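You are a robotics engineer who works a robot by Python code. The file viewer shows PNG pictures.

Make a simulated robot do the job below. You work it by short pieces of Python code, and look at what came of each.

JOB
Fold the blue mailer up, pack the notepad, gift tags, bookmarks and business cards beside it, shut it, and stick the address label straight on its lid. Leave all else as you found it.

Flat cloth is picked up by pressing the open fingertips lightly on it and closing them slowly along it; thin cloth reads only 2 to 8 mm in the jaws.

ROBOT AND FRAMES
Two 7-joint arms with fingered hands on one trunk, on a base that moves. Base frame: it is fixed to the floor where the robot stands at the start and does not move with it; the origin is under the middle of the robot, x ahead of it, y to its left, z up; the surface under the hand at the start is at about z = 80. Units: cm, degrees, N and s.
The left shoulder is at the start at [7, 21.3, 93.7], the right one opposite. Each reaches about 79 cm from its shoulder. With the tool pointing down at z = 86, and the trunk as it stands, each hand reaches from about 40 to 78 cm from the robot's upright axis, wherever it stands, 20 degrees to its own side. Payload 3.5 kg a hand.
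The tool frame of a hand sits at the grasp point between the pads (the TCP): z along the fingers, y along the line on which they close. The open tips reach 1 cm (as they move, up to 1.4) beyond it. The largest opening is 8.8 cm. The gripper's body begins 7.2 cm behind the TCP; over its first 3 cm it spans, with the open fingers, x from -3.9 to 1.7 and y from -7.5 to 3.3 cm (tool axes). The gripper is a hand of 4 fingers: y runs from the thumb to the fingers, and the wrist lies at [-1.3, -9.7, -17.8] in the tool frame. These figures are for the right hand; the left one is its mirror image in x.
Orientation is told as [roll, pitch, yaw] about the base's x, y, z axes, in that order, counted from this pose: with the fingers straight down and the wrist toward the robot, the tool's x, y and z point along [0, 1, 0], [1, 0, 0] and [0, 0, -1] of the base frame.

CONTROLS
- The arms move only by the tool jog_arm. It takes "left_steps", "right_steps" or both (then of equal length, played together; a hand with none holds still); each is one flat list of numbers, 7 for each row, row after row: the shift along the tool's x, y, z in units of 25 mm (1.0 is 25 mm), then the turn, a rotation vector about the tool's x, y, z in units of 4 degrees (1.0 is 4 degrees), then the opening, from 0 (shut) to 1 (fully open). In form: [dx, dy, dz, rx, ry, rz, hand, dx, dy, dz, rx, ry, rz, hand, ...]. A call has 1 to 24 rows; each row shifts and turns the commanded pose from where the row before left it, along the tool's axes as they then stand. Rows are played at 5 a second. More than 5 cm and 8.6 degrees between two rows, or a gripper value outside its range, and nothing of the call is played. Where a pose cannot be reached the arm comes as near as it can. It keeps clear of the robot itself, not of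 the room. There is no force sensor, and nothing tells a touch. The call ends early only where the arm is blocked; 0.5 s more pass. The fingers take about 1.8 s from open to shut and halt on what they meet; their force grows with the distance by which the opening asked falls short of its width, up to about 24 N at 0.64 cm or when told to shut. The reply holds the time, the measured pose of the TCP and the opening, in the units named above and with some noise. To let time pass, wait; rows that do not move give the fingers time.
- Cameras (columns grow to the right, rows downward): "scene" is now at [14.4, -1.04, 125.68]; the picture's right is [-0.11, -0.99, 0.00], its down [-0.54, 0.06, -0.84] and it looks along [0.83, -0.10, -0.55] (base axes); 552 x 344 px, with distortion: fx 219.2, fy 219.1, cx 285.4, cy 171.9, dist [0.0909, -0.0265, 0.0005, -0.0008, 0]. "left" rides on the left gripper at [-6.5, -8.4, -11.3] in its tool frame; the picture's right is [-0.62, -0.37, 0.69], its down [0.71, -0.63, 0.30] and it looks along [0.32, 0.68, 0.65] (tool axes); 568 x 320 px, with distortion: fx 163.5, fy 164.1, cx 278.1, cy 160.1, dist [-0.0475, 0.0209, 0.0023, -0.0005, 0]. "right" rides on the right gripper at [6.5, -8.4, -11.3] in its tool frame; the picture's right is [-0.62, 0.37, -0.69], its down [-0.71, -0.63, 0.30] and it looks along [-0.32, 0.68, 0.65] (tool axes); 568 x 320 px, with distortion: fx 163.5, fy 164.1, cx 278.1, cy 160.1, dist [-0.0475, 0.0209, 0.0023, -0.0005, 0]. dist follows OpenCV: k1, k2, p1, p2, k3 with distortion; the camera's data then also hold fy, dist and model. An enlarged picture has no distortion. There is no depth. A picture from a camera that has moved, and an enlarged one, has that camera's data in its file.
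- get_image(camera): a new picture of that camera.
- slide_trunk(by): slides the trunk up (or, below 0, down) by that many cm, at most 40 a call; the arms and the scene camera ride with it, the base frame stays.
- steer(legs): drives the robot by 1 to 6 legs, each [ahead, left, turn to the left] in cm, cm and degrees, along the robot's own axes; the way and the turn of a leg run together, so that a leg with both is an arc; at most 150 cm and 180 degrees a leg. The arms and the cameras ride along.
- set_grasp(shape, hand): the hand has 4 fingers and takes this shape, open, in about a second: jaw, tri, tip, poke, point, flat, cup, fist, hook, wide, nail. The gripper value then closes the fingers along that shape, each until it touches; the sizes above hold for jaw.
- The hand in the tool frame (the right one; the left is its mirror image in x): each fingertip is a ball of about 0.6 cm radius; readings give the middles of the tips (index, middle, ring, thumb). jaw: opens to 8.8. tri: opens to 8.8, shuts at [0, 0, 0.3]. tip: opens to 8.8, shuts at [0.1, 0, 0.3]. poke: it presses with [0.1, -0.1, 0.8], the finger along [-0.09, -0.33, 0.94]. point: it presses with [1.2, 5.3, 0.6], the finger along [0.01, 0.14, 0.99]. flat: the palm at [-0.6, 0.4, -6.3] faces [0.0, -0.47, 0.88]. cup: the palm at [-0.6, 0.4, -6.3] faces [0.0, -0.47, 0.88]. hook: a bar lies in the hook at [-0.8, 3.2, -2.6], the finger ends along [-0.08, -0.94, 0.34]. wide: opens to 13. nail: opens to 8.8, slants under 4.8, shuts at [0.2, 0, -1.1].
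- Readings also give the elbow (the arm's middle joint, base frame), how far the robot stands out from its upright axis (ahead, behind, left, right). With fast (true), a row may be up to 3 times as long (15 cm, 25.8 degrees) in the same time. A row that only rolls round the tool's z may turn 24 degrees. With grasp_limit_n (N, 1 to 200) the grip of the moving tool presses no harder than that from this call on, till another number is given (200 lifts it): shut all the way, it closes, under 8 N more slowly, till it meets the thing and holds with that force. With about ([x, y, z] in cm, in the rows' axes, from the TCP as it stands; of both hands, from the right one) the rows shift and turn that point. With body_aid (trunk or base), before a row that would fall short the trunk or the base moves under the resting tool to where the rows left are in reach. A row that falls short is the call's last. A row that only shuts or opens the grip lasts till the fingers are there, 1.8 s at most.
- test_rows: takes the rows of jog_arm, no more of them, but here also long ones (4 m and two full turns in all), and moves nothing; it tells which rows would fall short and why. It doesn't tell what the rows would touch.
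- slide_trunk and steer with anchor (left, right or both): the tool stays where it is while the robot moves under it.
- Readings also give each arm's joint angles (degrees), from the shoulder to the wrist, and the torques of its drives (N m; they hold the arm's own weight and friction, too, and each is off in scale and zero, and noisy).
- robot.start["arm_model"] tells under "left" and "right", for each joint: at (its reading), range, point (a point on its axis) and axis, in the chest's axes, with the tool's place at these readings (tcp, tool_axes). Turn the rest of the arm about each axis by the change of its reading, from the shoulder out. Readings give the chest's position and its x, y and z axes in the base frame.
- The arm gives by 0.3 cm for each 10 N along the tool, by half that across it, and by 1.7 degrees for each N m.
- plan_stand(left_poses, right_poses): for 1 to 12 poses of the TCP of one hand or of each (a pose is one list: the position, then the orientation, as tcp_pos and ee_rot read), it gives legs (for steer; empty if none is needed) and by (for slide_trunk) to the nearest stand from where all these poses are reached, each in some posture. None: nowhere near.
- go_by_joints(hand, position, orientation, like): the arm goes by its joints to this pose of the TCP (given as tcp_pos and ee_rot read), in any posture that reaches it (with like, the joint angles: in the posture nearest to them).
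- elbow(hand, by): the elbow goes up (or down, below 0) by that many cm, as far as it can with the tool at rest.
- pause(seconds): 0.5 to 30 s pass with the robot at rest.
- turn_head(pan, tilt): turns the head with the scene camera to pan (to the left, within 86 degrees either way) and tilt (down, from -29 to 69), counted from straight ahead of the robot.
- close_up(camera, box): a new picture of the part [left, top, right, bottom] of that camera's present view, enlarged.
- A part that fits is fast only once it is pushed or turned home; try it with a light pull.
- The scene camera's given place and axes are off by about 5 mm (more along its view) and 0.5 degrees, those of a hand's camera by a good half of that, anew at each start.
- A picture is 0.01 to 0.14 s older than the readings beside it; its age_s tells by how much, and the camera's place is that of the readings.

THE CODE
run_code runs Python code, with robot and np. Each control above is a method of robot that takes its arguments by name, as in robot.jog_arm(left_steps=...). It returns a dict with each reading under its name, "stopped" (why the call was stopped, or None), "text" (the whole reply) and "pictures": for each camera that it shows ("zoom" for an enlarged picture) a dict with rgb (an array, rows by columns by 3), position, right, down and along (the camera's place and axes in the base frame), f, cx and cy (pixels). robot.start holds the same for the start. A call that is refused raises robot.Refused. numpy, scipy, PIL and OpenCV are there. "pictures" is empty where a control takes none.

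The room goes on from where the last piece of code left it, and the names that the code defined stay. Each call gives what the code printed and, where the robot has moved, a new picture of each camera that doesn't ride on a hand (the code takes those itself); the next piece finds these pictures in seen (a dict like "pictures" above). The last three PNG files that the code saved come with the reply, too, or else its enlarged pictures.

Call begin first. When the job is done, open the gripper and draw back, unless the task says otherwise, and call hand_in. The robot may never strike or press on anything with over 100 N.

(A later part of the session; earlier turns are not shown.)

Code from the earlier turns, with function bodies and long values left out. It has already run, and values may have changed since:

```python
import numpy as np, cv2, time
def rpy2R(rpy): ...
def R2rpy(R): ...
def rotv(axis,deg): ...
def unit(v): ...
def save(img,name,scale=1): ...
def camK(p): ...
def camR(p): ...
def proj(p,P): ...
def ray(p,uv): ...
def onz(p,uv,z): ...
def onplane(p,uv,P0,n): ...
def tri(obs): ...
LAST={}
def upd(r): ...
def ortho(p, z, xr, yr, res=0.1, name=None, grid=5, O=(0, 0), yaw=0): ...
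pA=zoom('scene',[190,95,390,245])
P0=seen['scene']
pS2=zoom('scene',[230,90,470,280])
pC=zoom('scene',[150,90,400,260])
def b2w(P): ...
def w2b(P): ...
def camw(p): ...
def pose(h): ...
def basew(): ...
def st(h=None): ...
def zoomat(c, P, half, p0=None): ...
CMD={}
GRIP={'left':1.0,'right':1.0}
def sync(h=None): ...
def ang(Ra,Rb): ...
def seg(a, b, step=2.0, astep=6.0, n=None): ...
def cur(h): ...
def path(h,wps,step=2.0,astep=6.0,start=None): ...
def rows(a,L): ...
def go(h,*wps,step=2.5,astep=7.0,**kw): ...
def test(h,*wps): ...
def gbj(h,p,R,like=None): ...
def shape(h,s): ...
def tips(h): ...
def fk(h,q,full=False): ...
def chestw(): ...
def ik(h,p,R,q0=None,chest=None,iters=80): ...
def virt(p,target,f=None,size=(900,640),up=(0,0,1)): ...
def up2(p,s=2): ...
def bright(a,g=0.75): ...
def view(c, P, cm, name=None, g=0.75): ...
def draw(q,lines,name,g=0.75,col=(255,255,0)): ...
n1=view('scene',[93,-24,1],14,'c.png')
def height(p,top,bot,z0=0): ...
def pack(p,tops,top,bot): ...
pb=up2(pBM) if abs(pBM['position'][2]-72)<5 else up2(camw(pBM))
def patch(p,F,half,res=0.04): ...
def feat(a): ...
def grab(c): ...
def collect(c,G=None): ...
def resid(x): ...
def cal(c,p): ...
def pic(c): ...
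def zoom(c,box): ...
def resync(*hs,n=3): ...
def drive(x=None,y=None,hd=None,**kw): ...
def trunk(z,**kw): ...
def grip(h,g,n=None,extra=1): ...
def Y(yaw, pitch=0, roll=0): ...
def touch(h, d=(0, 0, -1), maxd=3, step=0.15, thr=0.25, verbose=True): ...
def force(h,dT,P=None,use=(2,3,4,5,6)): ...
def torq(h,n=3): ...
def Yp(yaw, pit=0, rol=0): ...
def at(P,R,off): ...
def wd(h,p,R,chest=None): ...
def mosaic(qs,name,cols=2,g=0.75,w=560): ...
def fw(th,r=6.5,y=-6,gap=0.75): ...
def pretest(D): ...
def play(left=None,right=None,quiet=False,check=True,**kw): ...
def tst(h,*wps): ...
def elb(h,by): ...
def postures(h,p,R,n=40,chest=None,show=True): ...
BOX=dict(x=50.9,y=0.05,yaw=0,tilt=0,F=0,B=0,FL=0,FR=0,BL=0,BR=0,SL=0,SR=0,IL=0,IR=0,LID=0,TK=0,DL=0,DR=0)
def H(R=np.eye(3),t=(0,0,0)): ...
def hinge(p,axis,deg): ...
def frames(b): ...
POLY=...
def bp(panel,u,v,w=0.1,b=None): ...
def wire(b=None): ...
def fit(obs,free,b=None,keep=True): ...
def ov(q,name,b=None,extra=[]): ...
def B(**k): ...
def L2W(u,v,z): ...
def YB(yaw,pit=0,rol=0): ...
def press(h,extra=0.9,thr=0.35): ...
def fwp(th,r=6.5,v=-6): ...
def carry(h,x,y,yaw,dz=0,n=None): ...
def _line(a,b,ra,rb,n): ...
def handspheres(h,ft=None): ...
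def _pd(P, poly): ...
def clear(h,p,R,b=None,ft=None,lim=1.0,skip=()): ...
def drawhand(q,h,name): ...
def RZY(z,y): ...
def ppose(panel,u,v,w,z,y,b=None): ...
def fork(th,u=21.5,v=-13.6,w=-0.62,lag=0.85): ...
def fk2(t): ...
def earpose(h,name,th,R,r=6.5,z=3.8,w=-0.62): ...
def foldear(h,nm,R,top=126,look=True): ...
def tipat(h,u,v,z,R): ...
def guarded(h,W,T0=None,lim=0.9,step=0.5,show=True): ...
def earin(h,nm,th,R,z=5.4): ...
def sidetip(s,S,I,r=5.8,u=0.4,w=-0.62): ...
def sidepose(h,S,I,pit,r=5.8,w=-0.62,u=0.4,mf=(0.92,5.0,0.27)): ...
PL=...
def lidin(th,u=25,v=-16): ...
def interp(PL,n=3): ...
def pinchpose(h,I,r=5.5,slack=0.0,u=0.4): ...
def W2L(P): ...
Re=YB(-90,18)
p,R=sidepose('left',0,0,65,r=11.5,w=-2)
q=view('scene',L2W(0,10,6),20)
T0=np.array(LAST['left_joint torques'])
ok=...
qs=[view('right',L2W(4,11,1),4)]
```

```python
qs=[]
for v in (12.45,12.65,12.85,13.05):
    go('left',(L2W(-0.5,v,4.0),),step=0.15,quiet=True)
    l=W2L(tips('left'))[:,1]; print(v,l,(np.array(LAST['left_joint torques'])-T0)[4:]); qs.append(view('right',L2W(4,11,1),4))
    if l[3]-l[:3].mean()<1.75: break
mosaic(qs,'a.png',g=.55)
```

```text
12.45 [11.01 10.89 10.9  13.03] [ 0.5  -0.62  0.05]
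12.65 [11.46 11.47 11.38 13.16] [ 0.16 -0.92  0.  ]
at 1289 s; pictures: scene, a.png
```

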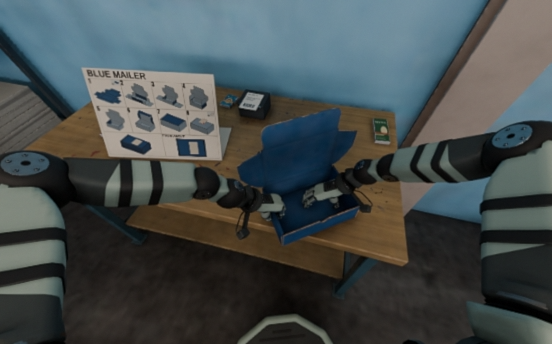

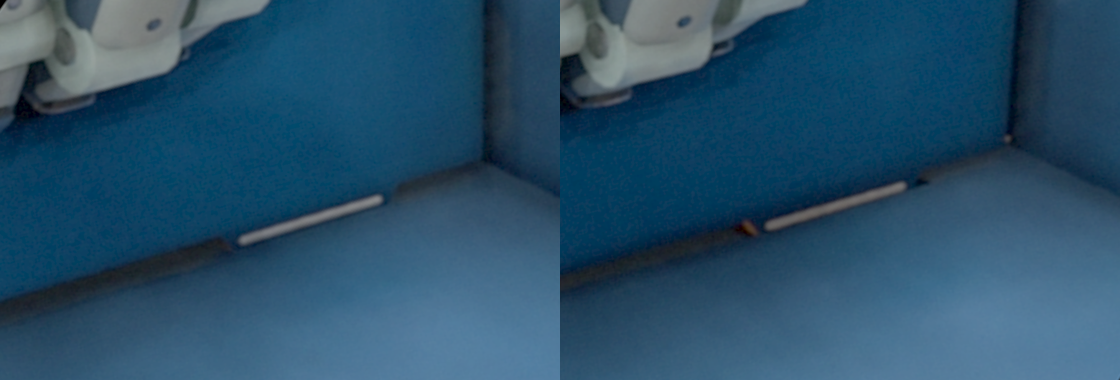

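```python
go('left',(L2W(-0.5,12.3,4.0),),step=0.2); grip('left',0.5)
go('left',(CMD['left'][0]+[0,0,7.5],),step=1.5)
BOX.update(SL=90,IL=180,FL=90,BL=90,B=90,F=90)
q=view('right',L2W(2,11,4),9); save(bright(q['rgb'],.55),'a.png')
go('right',(CMD['right'][0]+[0,0,12],),(L2W(-14,-22,16),YB(20)))
q=view('scene',L2W(0,0,4),20); save(bright(q['rgb'],.6),'b.png')
q=view('left',L2W(0,-11,2),10); save(bright(q['rgb'],.55),'c.png')
```

```text
left at [40.29  8.58  3.9 ] err [ 0.07 -0.03 -0.1 ] aerr 0.4 w 0.66 J [99.8, 26.1, 56.1, 107.1, 22.7, 3.3, -85.6] T [-1.7, -1.39, 0.19, 0.12]
left w 4.35
left at [40.21  8.66 11.77] err [-0.02  0.06  0.27] aerr 0.3 w 4.35 J [109.2, 28.7, 61.0, 112.0, 29.5, -1.7, -78.6] T [-1.57, -0.78, -0.05, 0.02]
right at [ 49.87 -26.95  16.04] err [-0.29 -0.06  0.04] aerr 0.2 w 8.05 J [169.8, 45.5, -27.5, 119.7, -4.0, -19.3, -80.0] T [-3.72, -0.53, 0.05, 0.13]
at 1306 s; pictures: scene, a.png, b.png, c.png
```

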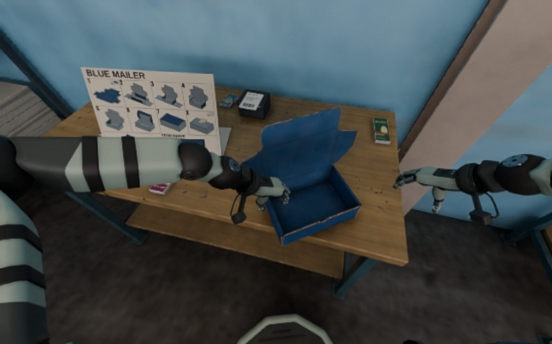

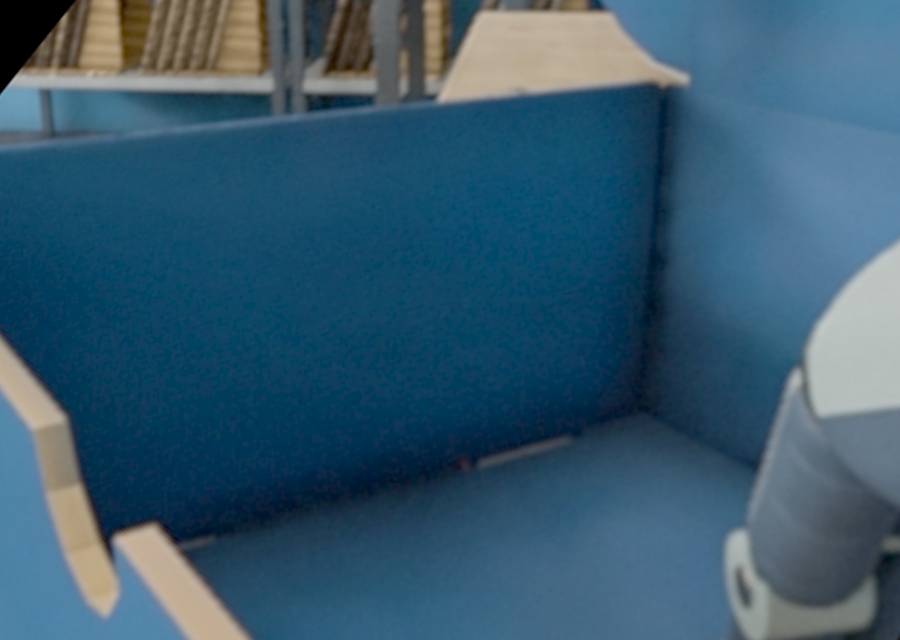

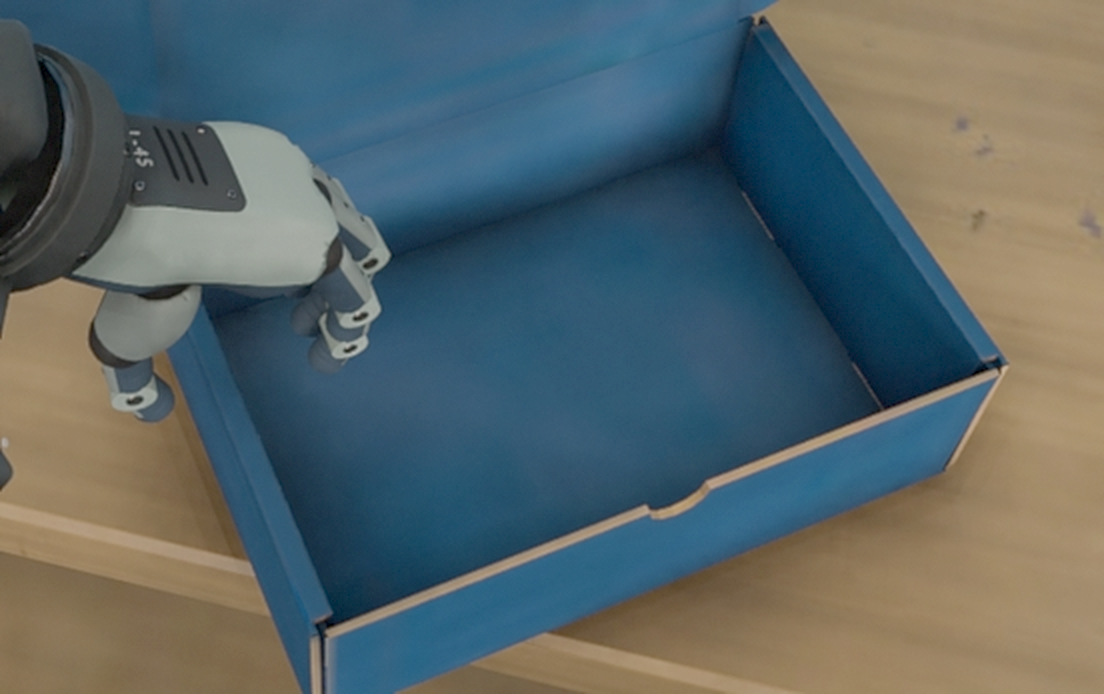

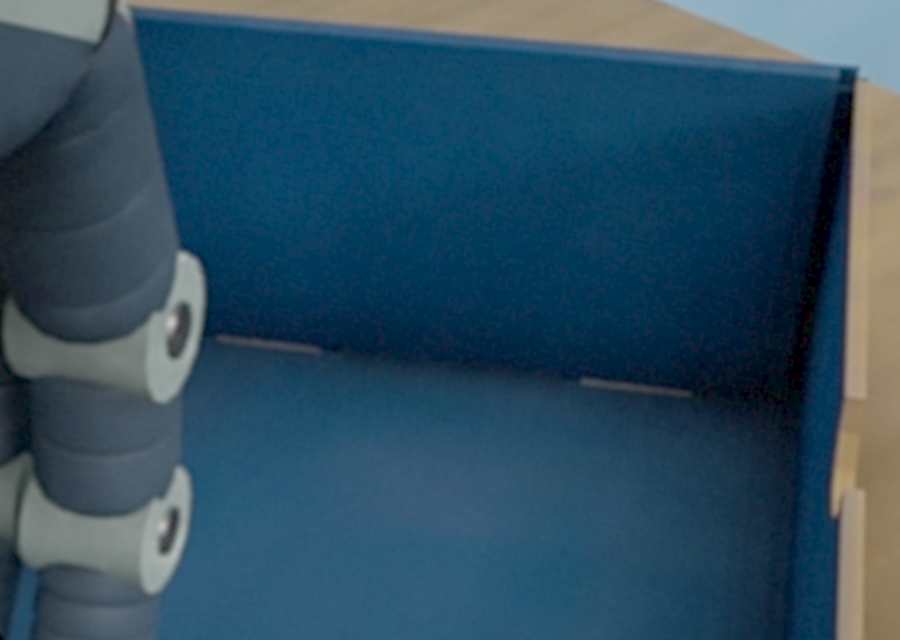

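```python
go('left',(L2W(-0.9,12.2,5.5),),step=1.5)
grip('left',0,n=14,extra=2)
L=carry('left',50,-4,-3,0.2); print(pretest({'left':L}))
play(left=L); BOX.update(x=50,y=-4,yaw=-3)
q=view('scene',L2W(0,0,6),30); ov(q,'a.png'); st()
```

```text
left at [40.17  8.16  5.54] err [ 0.2  -0.12  0.04] aerr 0.5 w 4.35 J [101.0, 26.3, 56.4, 108.9, 23.3, 4.1, -84.2] T [-0.65, -0.96, 0.1, -0.03]
left w 0.3
(True, 'every row is in reach (of 24)')
left at [50.02  8.31  5.95] err [0.28 0.07 0.25] aerr 0.4 w 0.32 J [97.0, 1.6, 47.6, 57.0, 18.9, -51.6, -116.5] T [-3.51, -0.76, -0.15, 0.06]
left [50.02  8.31  5.95] [  0.    0.4 -92.8] jaw w 0.32 J [97.0, 1.6, 47.6, 57.0, 18.9, -51.6, -116.5] elb [27. 25. 39.]
right [ 49.9  -26.97  15.99] [ 0.3  0.1 57. ] jaw w 8.05 J [168.3, 46.7, -27.2, 119.6, -4.0, -17.9, -81.0] elb [ 27. -43.  55.]
t 1321.6 base [-0.63 -6.72 19.6 ] chest [-0.4 -6.6 37.1] stopped None
at 1323 s; pictures: scene, a.png
```

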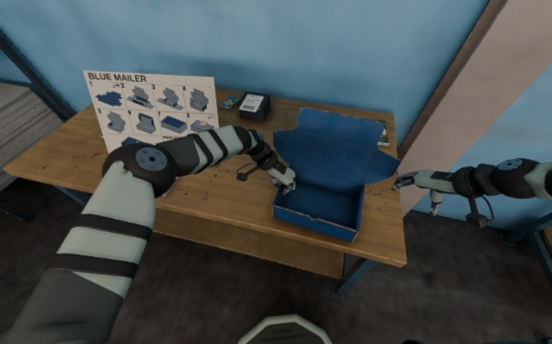

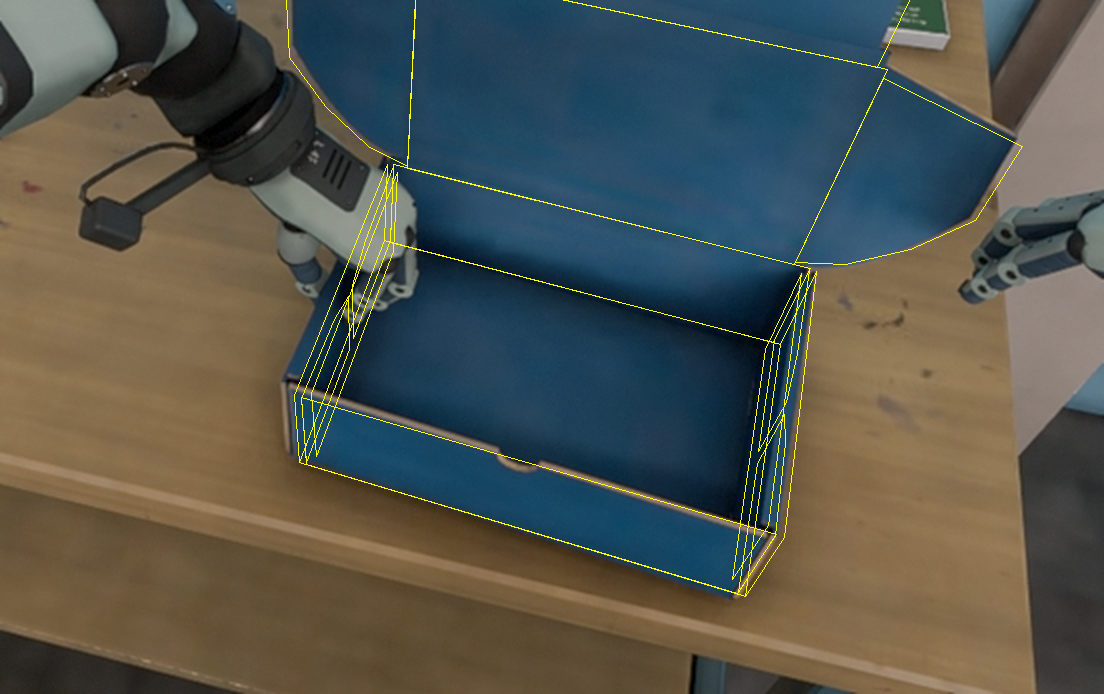

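```python
play(left=carry('left',50,-4,1,-0.2)); BOX.update(yaw=0)
grip('left',0.5)
go('left',(CMD['left'][0]+[0,0,7],),([40,24,20],Y(-40)),step=2)
go('right',([40,-32,20],Y(40)))
trunk(52)
drive(x=4,y=8,hd=0)
upd(robot.turn_head(pan=15,tilt=45))
qc=view('scene',[94,44,2],18,'a.png')
qb=view('scene',[68,36,12],30,'b.png')
qx=view('scene',L2W(0,0,10),28); ov(qx,'c.png'); st()
```

```text
left at [49.05  7.95  5.6 ] err [ 0.16 -0.23  0.1 ] aerr 0.4 w 0.18 J [97.6, 4.6, 49.5, 62.9, 19.3, -46.1, -114.1] T [-3.25, -0.72, -0.3, 0.08]
left w 4.4
left at [40.16 23.91 20.09] err [ 0.16 -0.09  0.09] aerr 0.1 w 4.39 J [125.7, 49.3, 55.0, 110.3, 37.1, -16.7, -81.3] T [-2.8, -0.86, -0.07, -0.02]
right at [ 39.76 -31.93  20.08] err [-0.24  0.07  0.08] aerr 0.3 w 8.05 J [170.2, 18.1, -66.2, 140.9, -40.0, -13.2, -76.6] T [-3.42, -0.57, -0.02, 0.1]
base [ 3.87  8.64 -0.2 ] None
left [52.67 23.06 31.23] [  0.2   0.1 -60. ] jaw w 4.39 J [124.8, 49.6, 56.2, 110.2, 38.0, -16.6, -81.8] elb [29. 51. 58.]
right [ 33.47 -29.61  31.06] [-0.1  0.2 20.4] jaw w 8.05 J [169.9, 18.1, -66.4, 140.8, -40.5, -13.3, -76.6] elb [ 17. -25.  74.]
t 1347.7 base [ 3.86  8.64 -0.2 ] chest [ 4.3  8.2 47.6] stopped None
at 1352 s; pictures: scene, a.png, b.png, c.png
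```

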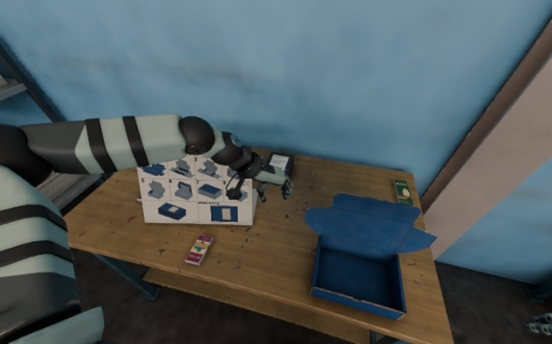

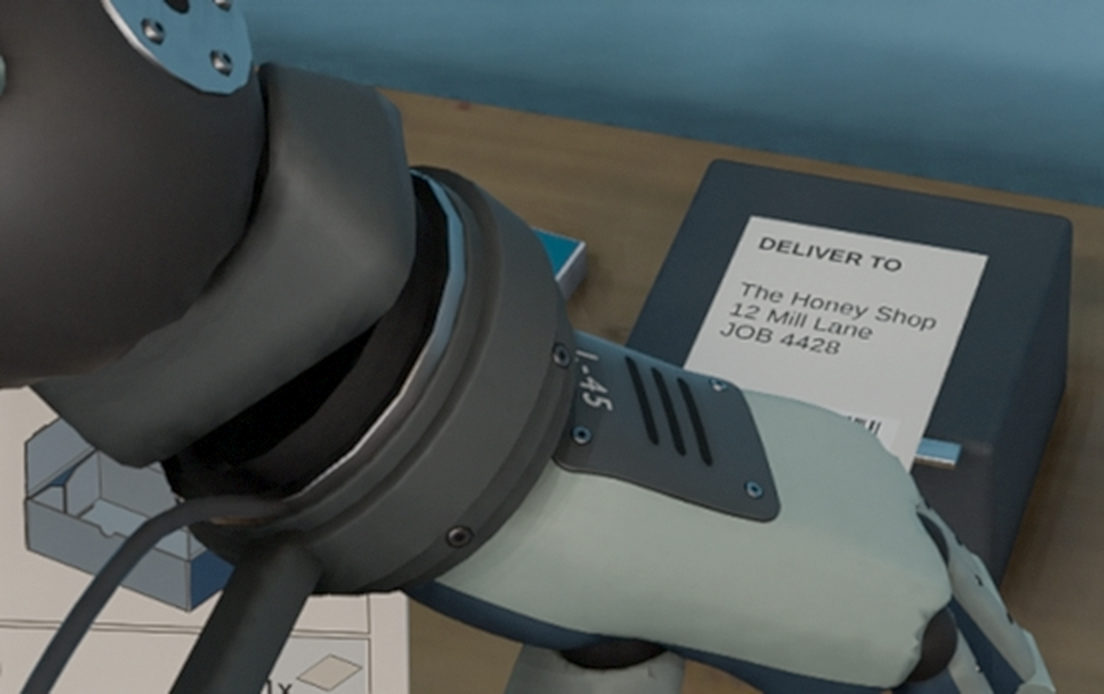

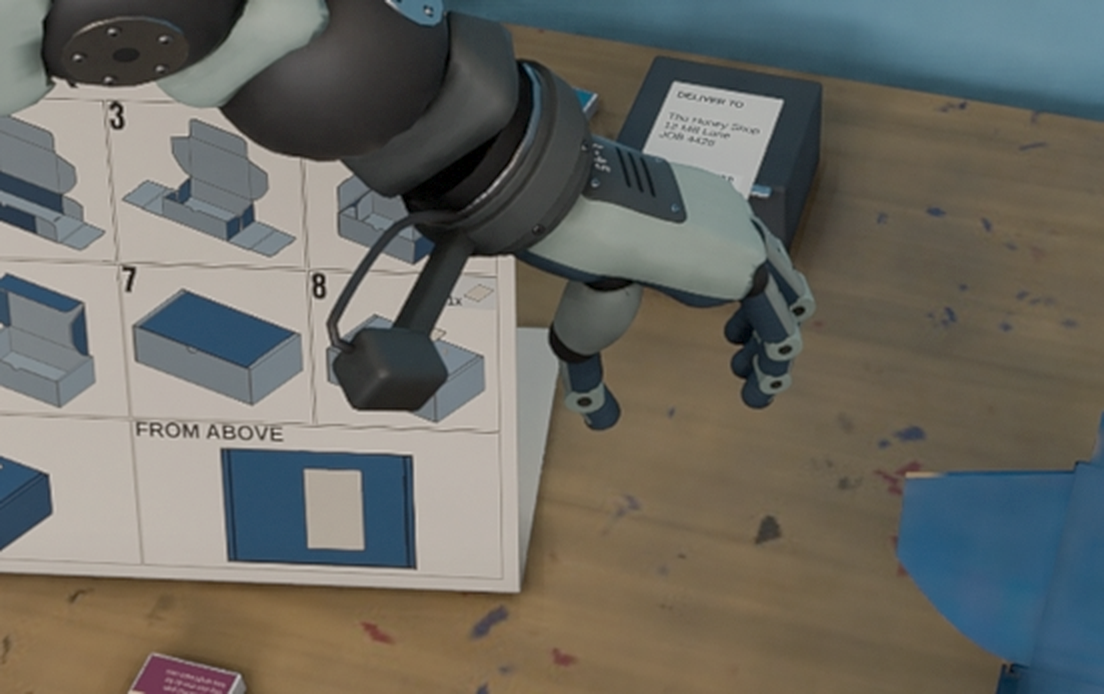

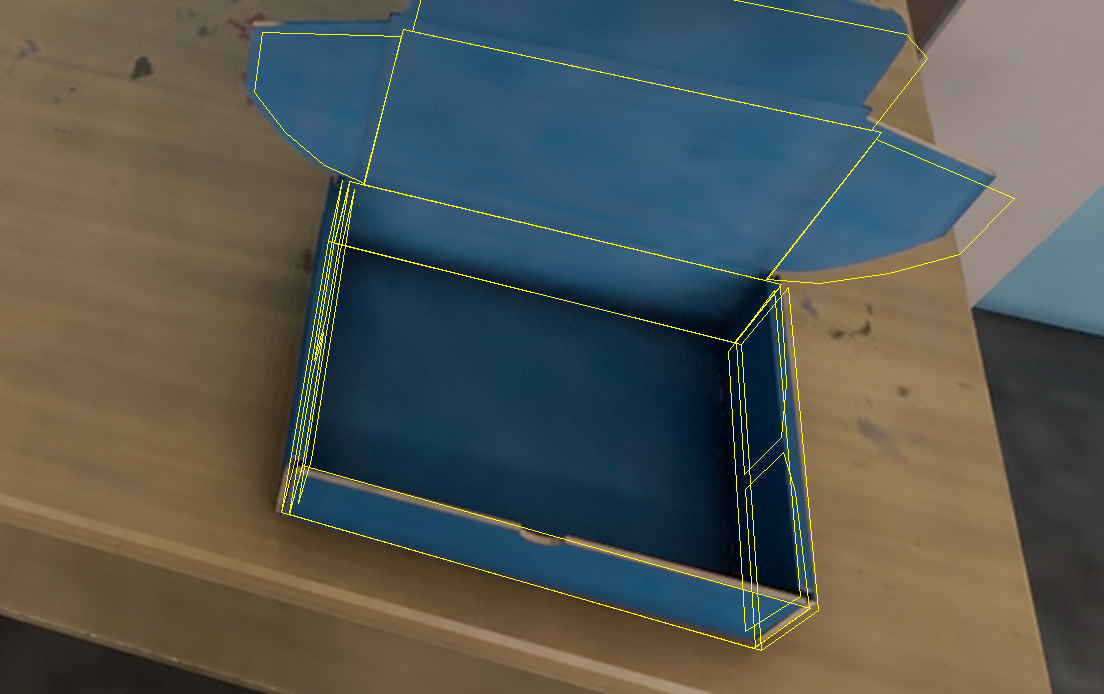

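```python
fit([(qx,'F',-16,12.2,(296,466)),(qx,'F',-16,-12.2,(808,596)),(qx,'DR',29,-18.45,(996,177)),(qx,'DL',29,18.45,(252,21)),(qx,'F',-8.2,-12.2,(752,643)),(qx,'SL',-8.2,12.6,(279,510))],['x','y','yaw','LID'])
go('left',([58,24,14],Y(-10)))
qc=view('scene',[94,42,2],18,'a.png')
qb=view('scene',[70,40,14],32,'b.png')
go('left',([66,24,20],Y(15)))
ql=view('left',[93,43,3],20,'c.png')
```

```text
{'x': 50.15, 'y': -3.65, 'yaw': 0.97, 'LID': -3.02} res [2.4 4.2 2.7 3.6 4.7 2.7]
left at [58.2  23.81 13.8 ] err [ 0.2  -0.19 -0.2 ] aerr 0.2 w 4.39 J [99.2, 36.0, 52.9, 102.2, 33.8, 28.5, -41.8] T [-1.04, -0.55, 0.39, -0.01]
left at [66.12 23.9  19.94] err [ 0.12 -0.1  -0.06] aerr 0.3 w 4.39 J [101.9, 21.5, 60.9, 80.0, 57.0, 20.4, -16.6] T [-2.15, -0.36, 0.5, -0.01]
at 1363 s; pictures: scene, a.png, b.png, c.png
```

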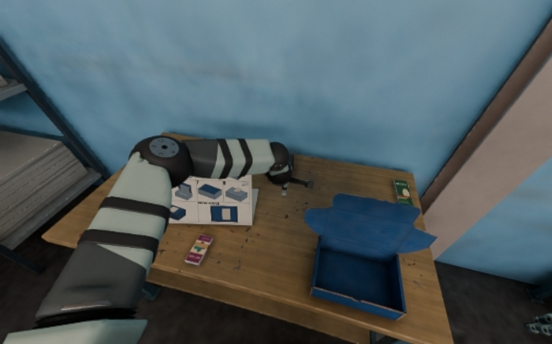

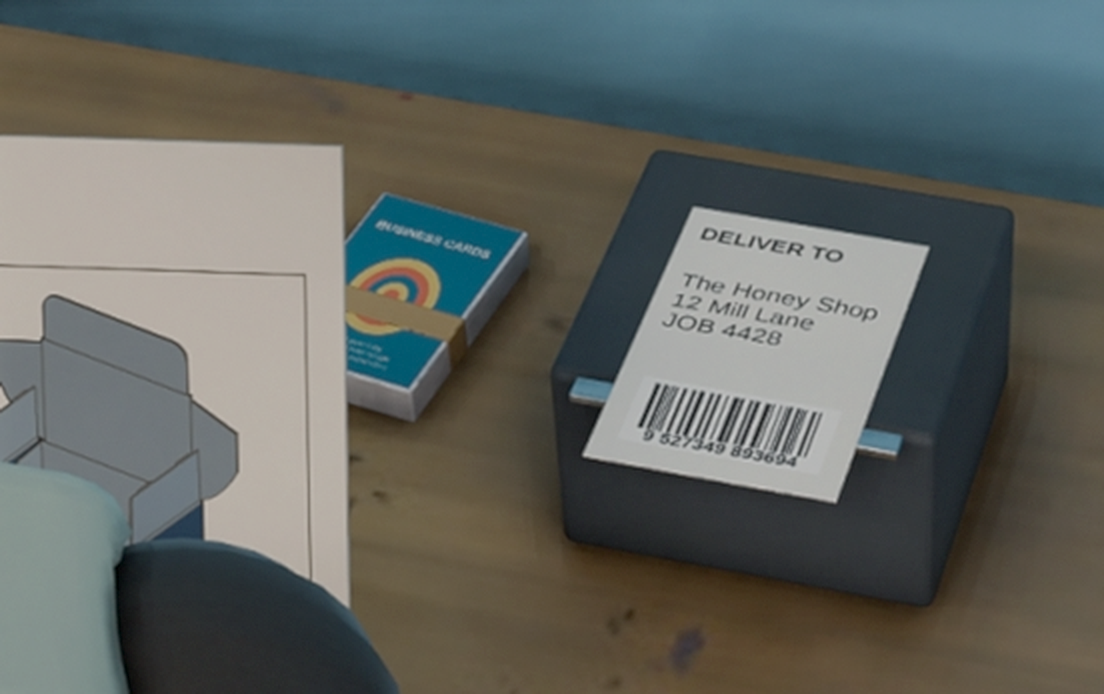

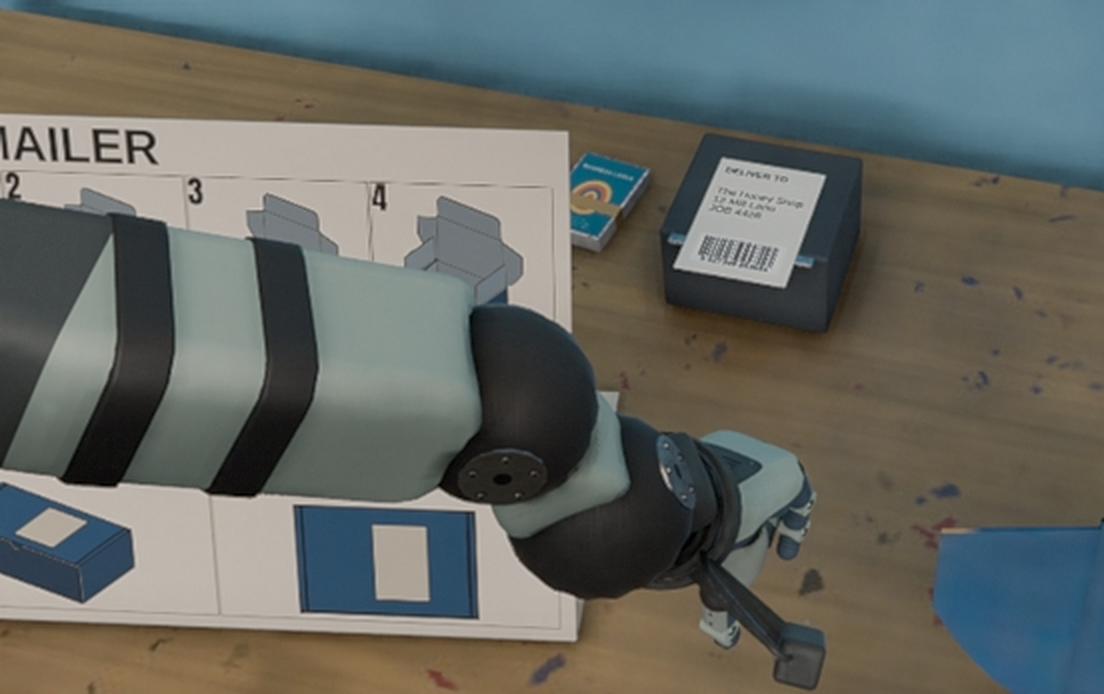

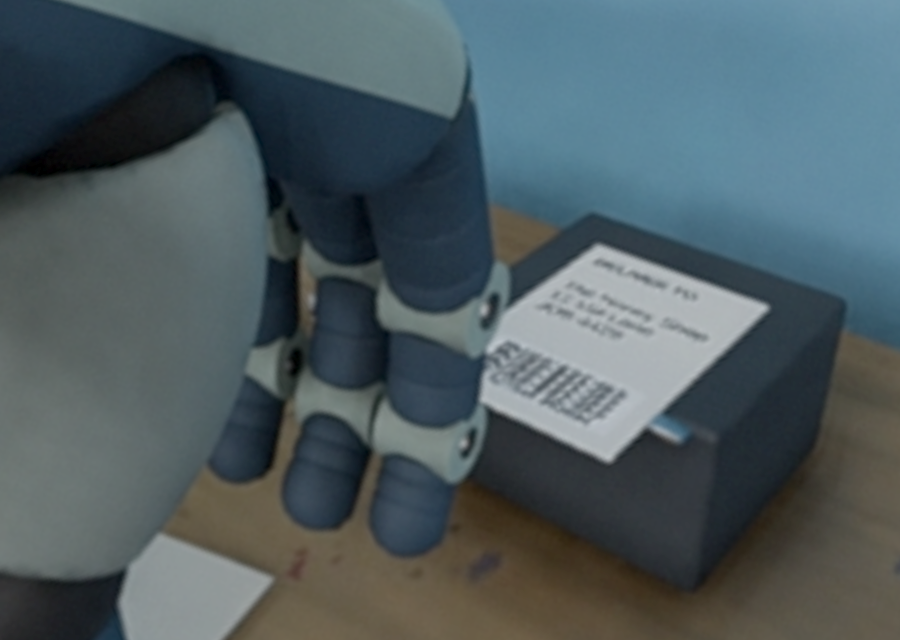

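```python
h_=height(qc,(412,391),(413,421)); print('cards h',h_)
C=onz(qc,[(386,193),(528,231),(412,391)],h_); print(C, np.linalg.norm(C[0]-C[1]),np.linalg.norm(C[1]-C[2]))
CARD=(C[0]+C[2])/2; d=C[1]-C[2]; print(CARD,np.degrees(np.arctan2(d[1],d[0])))
print('disp bottom',onz(qc,[(566,538),(932,605),(1009,370)],0)); print('disp h',height(qc,(935,435),(932,605)))
for a,b in [((692,206),(597,243)),((930,246),(771,306)),((837,502),(611,462)),((1014,210),(846,300)),((654,150),(592,212)),((932,605),(694,590))]: print(tri([(qc,a),(ql,b)]))
pCw=cal('scene',pC); pCw=up2(pCw)
print('board TR',tri([(qb,(569,131)),(cal('scene',camw(P0)) if False else cal('scene',camw(pA)),(46/2,124/2))]))
print('board BR',onz(qb,[(578,642),(619,393)],0))
S2=up2(cal('scene',pS2 if abs(pS2['position'][2]-72)<5 else camw(pS2)))
print(tri([(qb,(569,131)),(S2,(845,55))]), onz(S2,[(512,448),(427,313),(833,326)],0), onz(S2,[(160,140),(204,655)],0))
print('TL',height(S2,(476,156),(512,448)))
BM=pack(cal('scene',pb),[(375,197),(518,180),(612,488),(455,507)],(455,507),(456,534))
NP=pack(cal('scene',n1),[(391,198),(600,191),(752,530),(521,540)],(521,540),(511,585))
```

```text
cards h 1.3342918098655048
[[100.55  50.22   1.33]
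 [ 99.95  44.87   1.33]
 [ 91.53  45.9    1.33]] 5.3808387788450425 8.483002315546935
[96.04 48.06  1.33] -7.01163116836814
disp bottom [[87.78 39.49  0.  ]
 [88.01 27.65  0.  ]
 [98.93 27.82  0.  ]]
disp h 7.351374532669766
(array([95.76, 37.48,  7.63]), [0.06, 0.06])
(array([96.  , 29.81,  7.52]), [0.08, 0.08])
(array([84.97, 29.8 ,  7.01]), [0.04, 0.04])
(array([98.22, 27.72,  7.57]), [0.01, 0.01])
(array([98.66, 39.64,  7.15]), [0.1, 0.1])
(array([87.91, 27.6 ,  0.26]), [0.1, 0.1])
board TR (array([75.11, 39.07, 26.18]), [0.01, 0.01])
board BR [[60.17 35.67  0.  ]
 [78.92 39.92  0.  ]]
(array([74.61, 38.85, 26.53]), [0.08, 0.08]) [[51.16 76.38  0.  ]
 [69.79 80.46  0.  ]
 [60.1  35.22  0.  ]] [[106.36 109.43   0.  ]
 [ 36.37 108.72   0.  ]]
TL 36.278759317622864
h 1.48 c [65.92 84.89  1.48] sides [12.79  4.97 12.85  4.99]
[[72.37 87.32  1.48]
 [72.29 82.36  1.48]
 [59.44 82.44  1.48]
 [59.58 87.43  1.48]] yaw -0.4333851559061506
h 1.39 c [ 93.28 -23.62   1.39] sides [14.71  5.73 14.66  5.74]
[[100.38 -20.14   1.39]
 [100.81 -25.85   1.39]
 [ 86.2  -27.1    1.39]
 [ 85.72 -21.39   1.39]] yaw 4.876401939013908
at 1363 s; pictures: none, as the robot has not moved
```

```python
lib10=r'''
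BRD=np.array([[60.2,35.5,0],[51.2,76.4,0],[65.8,79.9,26.4],[74.8,39,26.4]])
def d_quad(C,Q):
    a=Q[1]-Q[0]; b=Q[3]-Q[0]; s=np.clip((C-Q[0])@a/(a@a),0,1); t=np.clip((C-Q[0])@b/(b@b),0,1)
    return np.linalg.norm(C-Q[0]-s[:,None]*a-t[:,None]*b,axis=1)-0.3
def d_box(C,lo,hi): return np.linalg.norm(np.maximum(np.maximum(np.array(lo)-C,C-np.array(hi)),0),axis=1)
def obst(C,rr,b=None):
    o={'board':d_quad(C,BRD),'disp':d_box(C,(87.8,27.6,0),(98.8,39.7,7.5)),'label':d_box(C,(84.8,29.7,7),(90,37.6,7.6)),'table':d_box(C,(38.5,-30.6,-4),(108,109,0)),'pillar':d_box(C,(100,-64,-80),(115,-33,200)),'wall':np.maximum(110-C[:,0],0)}
    f=frames(b or BOX); ds=[]
    for k in('F','B','LID','TK','DL','DR','SL','SR'):
        Q=(C-f[k][:3,3])@f[k][:3,:3]; ds.append(np.hypot(_pd(Q[:,:2],POLY[k]),Q[:,2]-0.1))
    o['box']=np.min(ds,0)
    return {k:v-rr for k,v in o.items()}
def chest_of(x,y,hd,z): return np.array([x,y,z],float),rotv([0,0,1],hd)
def armclear(h,q,chest=None,ft=None,b=None):
    c,Cm=chest or chestw(); p,R,pts,axs=fk(h,q,True); pts=pts@Cm.T+c; p=Cm@p+c; R=Cm@R
    S=_line(pts[1],pts[3],6,5.5,8)+_line(pts[3],pts[5],5.5,4.5,8); n=len(S)
    S+=[(p+R@c_,r) for c_,r,nm in handspheres(h,ft)]
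    C=np.array([s[0] for s in S]); rr=np.array([s[1] for s in S]); o=obst(C,rr,b)
    return {k:round(float(v[:n].min()),1) for k,v in o.items() if v[:n].min()<12},{k:round(float(v[n:].min()),1) for k,v in o.items() if v[n:].min()<6}
def now(h): print(h,'arm/hand clearance',*armclear(h,LAST[h+'_joint angles']))
def tilted(yaw,tilt,bearing):
    # tool at yaw, its z swung by tilt toward the bearing
    return rotv([-np.sin(np.radians(bearing)),np.cos(np.radians(bearing)),0],-tilt)@Yp(yaw)
'''
open('lib10.py','w').write(lib10); exec(lib10)
go('left',([52,22,22],Y(-20)))
FT=[[0.5,4.15,0.35],[-0.9,4.15,0.35],[-2.3,4.2,0.1],[0,-4.2,0.3]]
print('NOTEPAD')
for tilt in(20,30,40):
  R=tilted(94.9,tilt,4.9); P=np.array([92.3,-23.7,1.2])
  for bx,by,hd,z in[(12,-20,45,30),(12,-24,55,30),(12,-20,55,26)]:
    ch=chest_of(bx,by,hd,z); w=P+R@[-1.3,-9.7,-17.8]; d=np.linalg.norm(w-ch[0]-ch[1]@[6.8,-21.3,0])
    q_,e,pts=ik('right',P,R,[90,50,50,50,0,-30,-90],ch); print(tilt,(bx,by,hd,z),round(d,1),q_.round(0),round(e,2),pts[3].round(0),armclear('right',q_,ch,FT))
print('CARDS')
for tilt in(30,38,45):
  R=tilted(83,tilt,-7); P=np.array([95.0,48.2,1.2])
  for bx,by,hd,z in[(15,30,60,30),(15,35,60,30),(15,25,65,26)]:
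    ch=chest_of(bx,by,hd,z); w=P+R@[-1.3,-9.7,-17.8]; d=np.linalg.norm(w-ch[0]-ch[1]@[6.8,-21.3,0])
    q_,e,pts=ik('right',P,R,[90,50,50,50,0,-30,-90],ch); print(tilt,(bx,by,hd,z),round(d,1),q_.round(0),round(e,2),pts[3].round(0),armclear('right',q_,ch,FT))
```

```text
left at [52.24 22.04 21.85] err [ 0.24  0.04 -0.15] aerr 0.3 w 4.39 J [109.6, 44.5, 59.6, 121.2, 45.3, 26.0, -41.0] T [-1.45, -0.7, 0.22, -0.04]
NOTEPAD
20 (12, -20, 45, 30) 57.7 [  95.   61.   35.   37.   -3.  -52. -114.] 0.01 [ 61. -37.  29.] ({'pillar': 7.3, 'box': 10.6}, {'table': 0.1})
20 (12, -24, 55, 30) 56.2 [ 109.   74.   27.   48.    6.  -46. -122.] 0.0 [ 62. -39.  31.] ({'pillar': 7.3}, {'table': 0.1})
20 (12, -20, 55, 26) 55.9 [ 128.   77.   19.   47.   22.  -50. -135.] 0.01 [ 61. -37.  28.] ({'pillar': 7.3, 'box': 9.5}, {'table': 0.1})
30 (12, -20, 45, 30) 55.1 [ 105.   67.   29.   54.   -3.  -36. -124.] 0.0 [ 60. -40.  31.] ({'pillar': 10.2}, {'table': 0.0})
30 (12, -24, 55, 30) 53.7 [ 122.   82.   24.   61.   11.  -31. -136.] 0.01 [ 61. -42.  31.] ({'pillar': 10.2}, {'table': 0.0})
30 (12, -20, 55, 26) 53.3 [ 143.   89.   25.   57.   39.  -32. -157.] 0.0 [ 59. -41.  26.] ({'pillar': 10.2, 'box': 11.8}, {'table': 0.0})
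40 (12, -20, 45, 30) 53.0 [ 109.   73.   28.   64.   -6.  -24. -133.] 0.02 [ 59. -43.  31.] ({'table': 11.6}, {'table': -0.0})
40 (12, -24, 55, 30) 51.5 [ 127.   91.   27.   70.   13.  -20. -149.] 0.0 [ 59. -46.  29.] ({'table': 11.6}, {'table': -0.0})
40 (12, -20, 55, 26) 51.0 [ 137.  100.   43.   68.   40.  -18. -168.] 0.02 [ 57. -44.  22.] ({'table': 11.6}, {'table': -0.0})
CARDS
30 (15, 30, 60, 30) 52.8 [ 110.   66.   32.   64.   10.   -8. -109.] 0.0 [66. 24. 32.] ({'board': 2.0, 'disp': 5.4, 'label': 5.3, 'box': 8.4}, {'disp': 2.8, 'label': 2.4, 'table': 0.0})
30 (15, 35, 60, 30) 51.7 [ 117.   75.   29.   69.   13.   -8. -117.] 0.02 [66. 24. 32.] ({'board': 1.7, 'disp': 5.4, 'label': 5.3, 'box': 9.3}, {'disp': 2.8, 'label': 2.4, 'table': 0.0})
30 (15, 25, 65, 26) 52.6 [ 119.   68.   30.   65.   18.   -8. -109.] 0.01 [67. 22. 30.] ({'board': 2.9, 'disp': 5.4, 'label': 5.3, 'box': 4.7}, {'disp': 2.8, 'label': 2.4, 'table': 0.0})
38 (15, 30, 60, 30) 51.2 [ 111.   68.   31.   71.    7.    3. -114.] 0.01 [66. 22. 32.] ({'board': 1.8, 'disp': 4.8, 'label': 4.2, 'table': 11.5, 'box': 7.9}, {'disp': 2.3, 'label': 3.0, 'table': -0.0})
38 (15, 35, 60, 30) 50.1 [ 118.   78.   28.   75.    9.    2. -123.] 0.0 [65. 23. 31.] ({'board': 1.6, 'disp': 4.8, 'label': 4.2, 'table': 11.5, 'box': 8.2}, {'disp': 2.3, 'label': 3.0, 'table': -0.0})
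38 (15, 25, 65, 26) 51.0 [ 120.   71.   29.   72.   16.    4. -114.] 0.0 [67. 20. 29.] ({'board': 2.8, 'disp': 4.8, 'label': 4.2, 'table': 11.5, 'box': 4.0}, {'disp': 2.3, 'label': 3.0, 'table': -0.0})
45 (15, 30, 60, 30) 50.1 [ 110.   69.   30.   75.    3.   12. -119.] 0.0 [66. 22. 32.] ({'board': 1.6, 'disp': 4.6, 'label': 3.4, 'table': 10.2, 'box': 7.5}, {'disp': 1.9, 'label': 2.8, 'table': -0.0})
45 (15, 35, 60, 30) 48.9 [ 117.   80.   28.   80.    4.   11. -128.] 0.0 [65. 22. 31.] ({'board': 1.4, 'disp': 4.6, 'label': 3.4, 'table': 10.2, 'box': 7.5}, {'disp': 1.9, 'label': 2.8, 'table': -0.0})
45 (15, 25, 65, 26) 49.8 [ 120.   72.   28.   76.   12.   13. -119.] 0.0 [67. 20. 29.] ({'board': 2.4, 'disp': 4.6, 'label': 3.4, 'table': 10.2, 'box': 3.5}, {'disp': 1.9, 'label': 2.8, 'table': -0.0})
at 1367 s; pictures: scene
```

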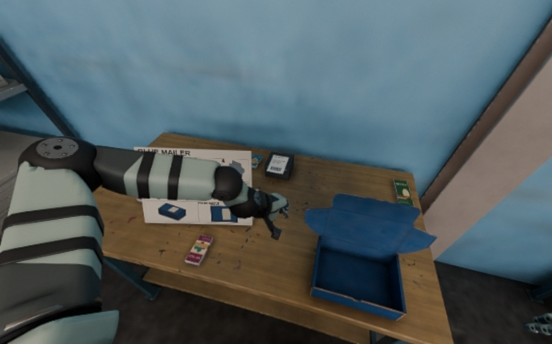

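```python
def sweep(x,y,hd,z=None,order='move'):
    b=basew(); z0=chestw()[0][2]; z=z0 if z is None else z; m={}
    for s in np.linspace(0,1,9):
        ch=chest_of(b[0]+(x-b[0])*s,b[1]+(y-b[1])*s,b[2]+(hd-b[2])*s,z0+(z-z0)*s)
        for h in('left','right'):
            for dct in armclear(h,LAST[h+'_joint angles'],ch):
                for k,v in dct.items(): m[h+':'+k]=min(m.get(h+':'+k,99),v)
    return m
def sdrive(x=None,y=None,hd=None,lim=2.5):
    b=basew(); x_=b[0] if x is None else x; y_=b[1] if y is None else y
    if x is not None or y is not None:
        m=sweep(x_,y_,b[2]); print('sweep',m)
        if m and min(m.values())<lim: raise RuntimeError('too close')
        drive(x=x_,y=y_)
    if hd is not None:
        b=basew(); m=sweep(b[0],b[1],hd); print('sweep',m)
        if m and min(m.values())<lim: raise RuntimeError('too close')
        drive(hd=hd)
def rel(p,yaw=0,pit=0):
    b=basew(); return rotv([0,0,1],b[2])@np.array(p,float)+[b[0],b[1],0], Yp(yaw+b[2],pit)
gbj('left',*rel([36,32,32],-10),like=[140,60,40,120,45,10,-50]); 
gbj('right',*rel([32,-42,38],30),like=[140,70,30,110,30,0,-70]); resync()
sdrive(x=-2,y=-23,hd=50)
st()
```

```text
left [39.94 40.56 31.98] [  0.    0.2 -10.2] jaw w 4.39 J [137.1, 94.6, 71.5, 143.1, 81.5, 2.8, -50.1] elb [12. 59. 47.]
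t 1371.7 base [ 3.86  8.64 -0.2 ] chest [ 4.1  8.2 47.8] stopped None
right [ 35.71 -33.43  38.05] [ 0.1  0.  29.7] jaw w 8.05 J [158.7, 11.5, -75.4, 122.2, -67.2, -30.0, -63.9] elb [ 22. -22.  74.]
t 1373.9 base [ 3.86  8.64 -0.2 ] chest [ 4.1  8.2 47.8] stopped None
sweep {}
base [ -1.91 -22.55  -0.2 ] None
sweep {}
base [ -2.21 -22.5   49.  ] None
left [-2.65 25.87 31.98] [-0.   0.3 38.9] jaw w 4.39 J [137.2, 94.7, 71.7, 143.1, 81.6, 2.6, -50.0] elb [-35.  17.  48.]
right [ 50.37 -25.77  38.02] [ 0.  -0.1 78.8] jaw w 8.05 J [158.7, 11.5, -75.4, 122.2, -67.2, -30.0, -63.9] elb [ 33. -28.  74.]
t 1388.3 base [ -2.21 -22.5   48.9 ] chest [ -1.9 -22.3  47.6] stopped None
at 1389 s; pictures: scene
```

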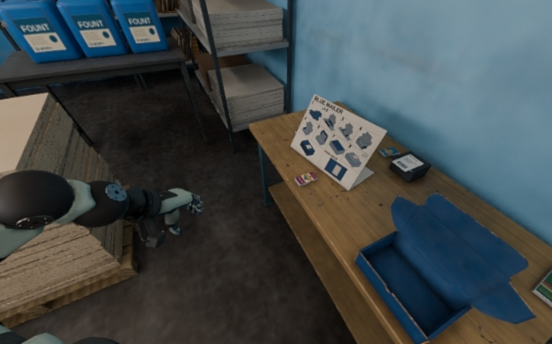

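```python
ps=pic('scene'); print('pallet',onz(ps,[(136,277),(0,322),(132,235)],-80),'shelf',onz(ps,[(235,150),(205,140)],-80))
print('stack h',height(ps,(48,93),(132,235),-80))
upd(robot.turn_head(pan=-50,tilt=40))
gbj('right',[54,-42,30],Y(85),like=[140,70,30,100,20,-20,-100]); resync('right'); now('right')
qn=view('scene',[93,-24,1],14,'a.png')
```

```text
pallet [[ -58.17   85.38  -80.  ]
 [-126.56   92.58  -80.  ]
 [ -60.81  120.76  -80.  ]] shelf [[ 38.84 187.28 -80.  ]
 [ 12.87 219.84 -80.  ]]
stack h 28.069772432952277
right [ 54.05 -41.93  30.05] [ 0.2 -0.2 84.8] jaw w 8.05 J [65.6, 125.1, 109.7, 97.7, 63.1, -44.2, -138.1] elb [ 30. -58.  55.]
t 1399.7 base [ -2.21 -22.5   48.9 ] chest [ -1.8 -22.6  47.6] stopped None
right arm/hand clearance {} {}
at 1404 s; pictures: scene, a.png
```

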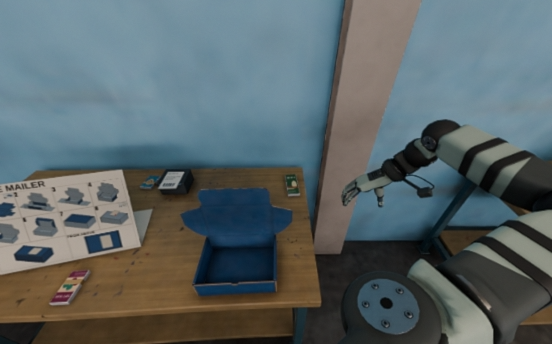

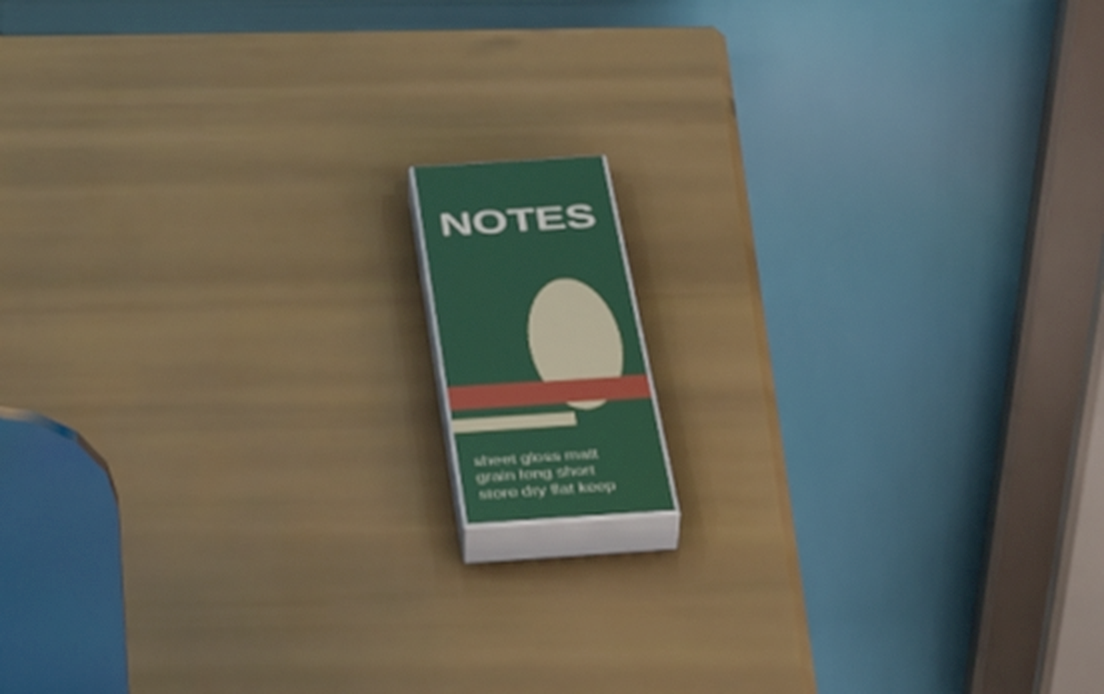

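```python
NP=pack(qn,[(409,167),(606,156),(680,511),(463,524)],(463,524),(465,563))
sdrive(x=12,y=-22)
print(sweep(*basew(),z=31)); trunk(31)
yn=4.9; R=tilted(90+yn,20,yn); Pn=NP.mean(0); Pn[2]=1.15; Pn[:2]-=0.5*np.array([np.cos(np.radians(yn)),np.sin(np.radians(yn))])
print(Pn,wd('right',Pn,R),wd('right',Pn+[0,0,5],R))
print(tst('right',(Pn+[-10,-4,9],R,0.95),(Pn+[0,0,4],),(Pn,)))
go('right',(Pn+[-10,-4,9],R,0.95),(Pn+[0,0,4],))
now('right')
q=view('right',Pn,10,'a.png'); q2=view('scene',Pn+[0,0,2],14,'b.png'); print(tips('right'))
```

```text
h 1.49 c [ 93.19 -23.58   1.49] sides [14.58  5.81 14.6   5.81]
[[100.24 -20.06   1.49]
 [100.68 -25.86   1.49]
 [ 86.13 -27.09   1.49]
 [ 85.71 -21.3    1.49]] yaw 4.857541637890866
sweep {}
base [ 12.44 -22.23  49.  ] None
{}
[ 92.69 -23.62   1.15] 57.18950175952074 56.31345158898849
(True, 'every row is in reach (of 16)')
right at [ 92.59 -23.85   4.96] err [-0.1  -0.22 -0.19] aerr 0.0 w 7.99 J [89.1, 60.2, 77.2, 20.1, 56.7, -46.8, -167.4] T [-1.47, -0.31, -0.28, 0.05]
right arm/hand clearance {'pillar': 7.1, 'box': 8.9} {'table': 4.1}
[[ 91.79 -19.16   4.51]
 [ 93.09 -18.99   5.03]
 [ 94.34 -18.87   5.77]
 [ 93.06 -28.75   4.83]]
at 1421 s; pictures: scene, a.png, b.png
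```

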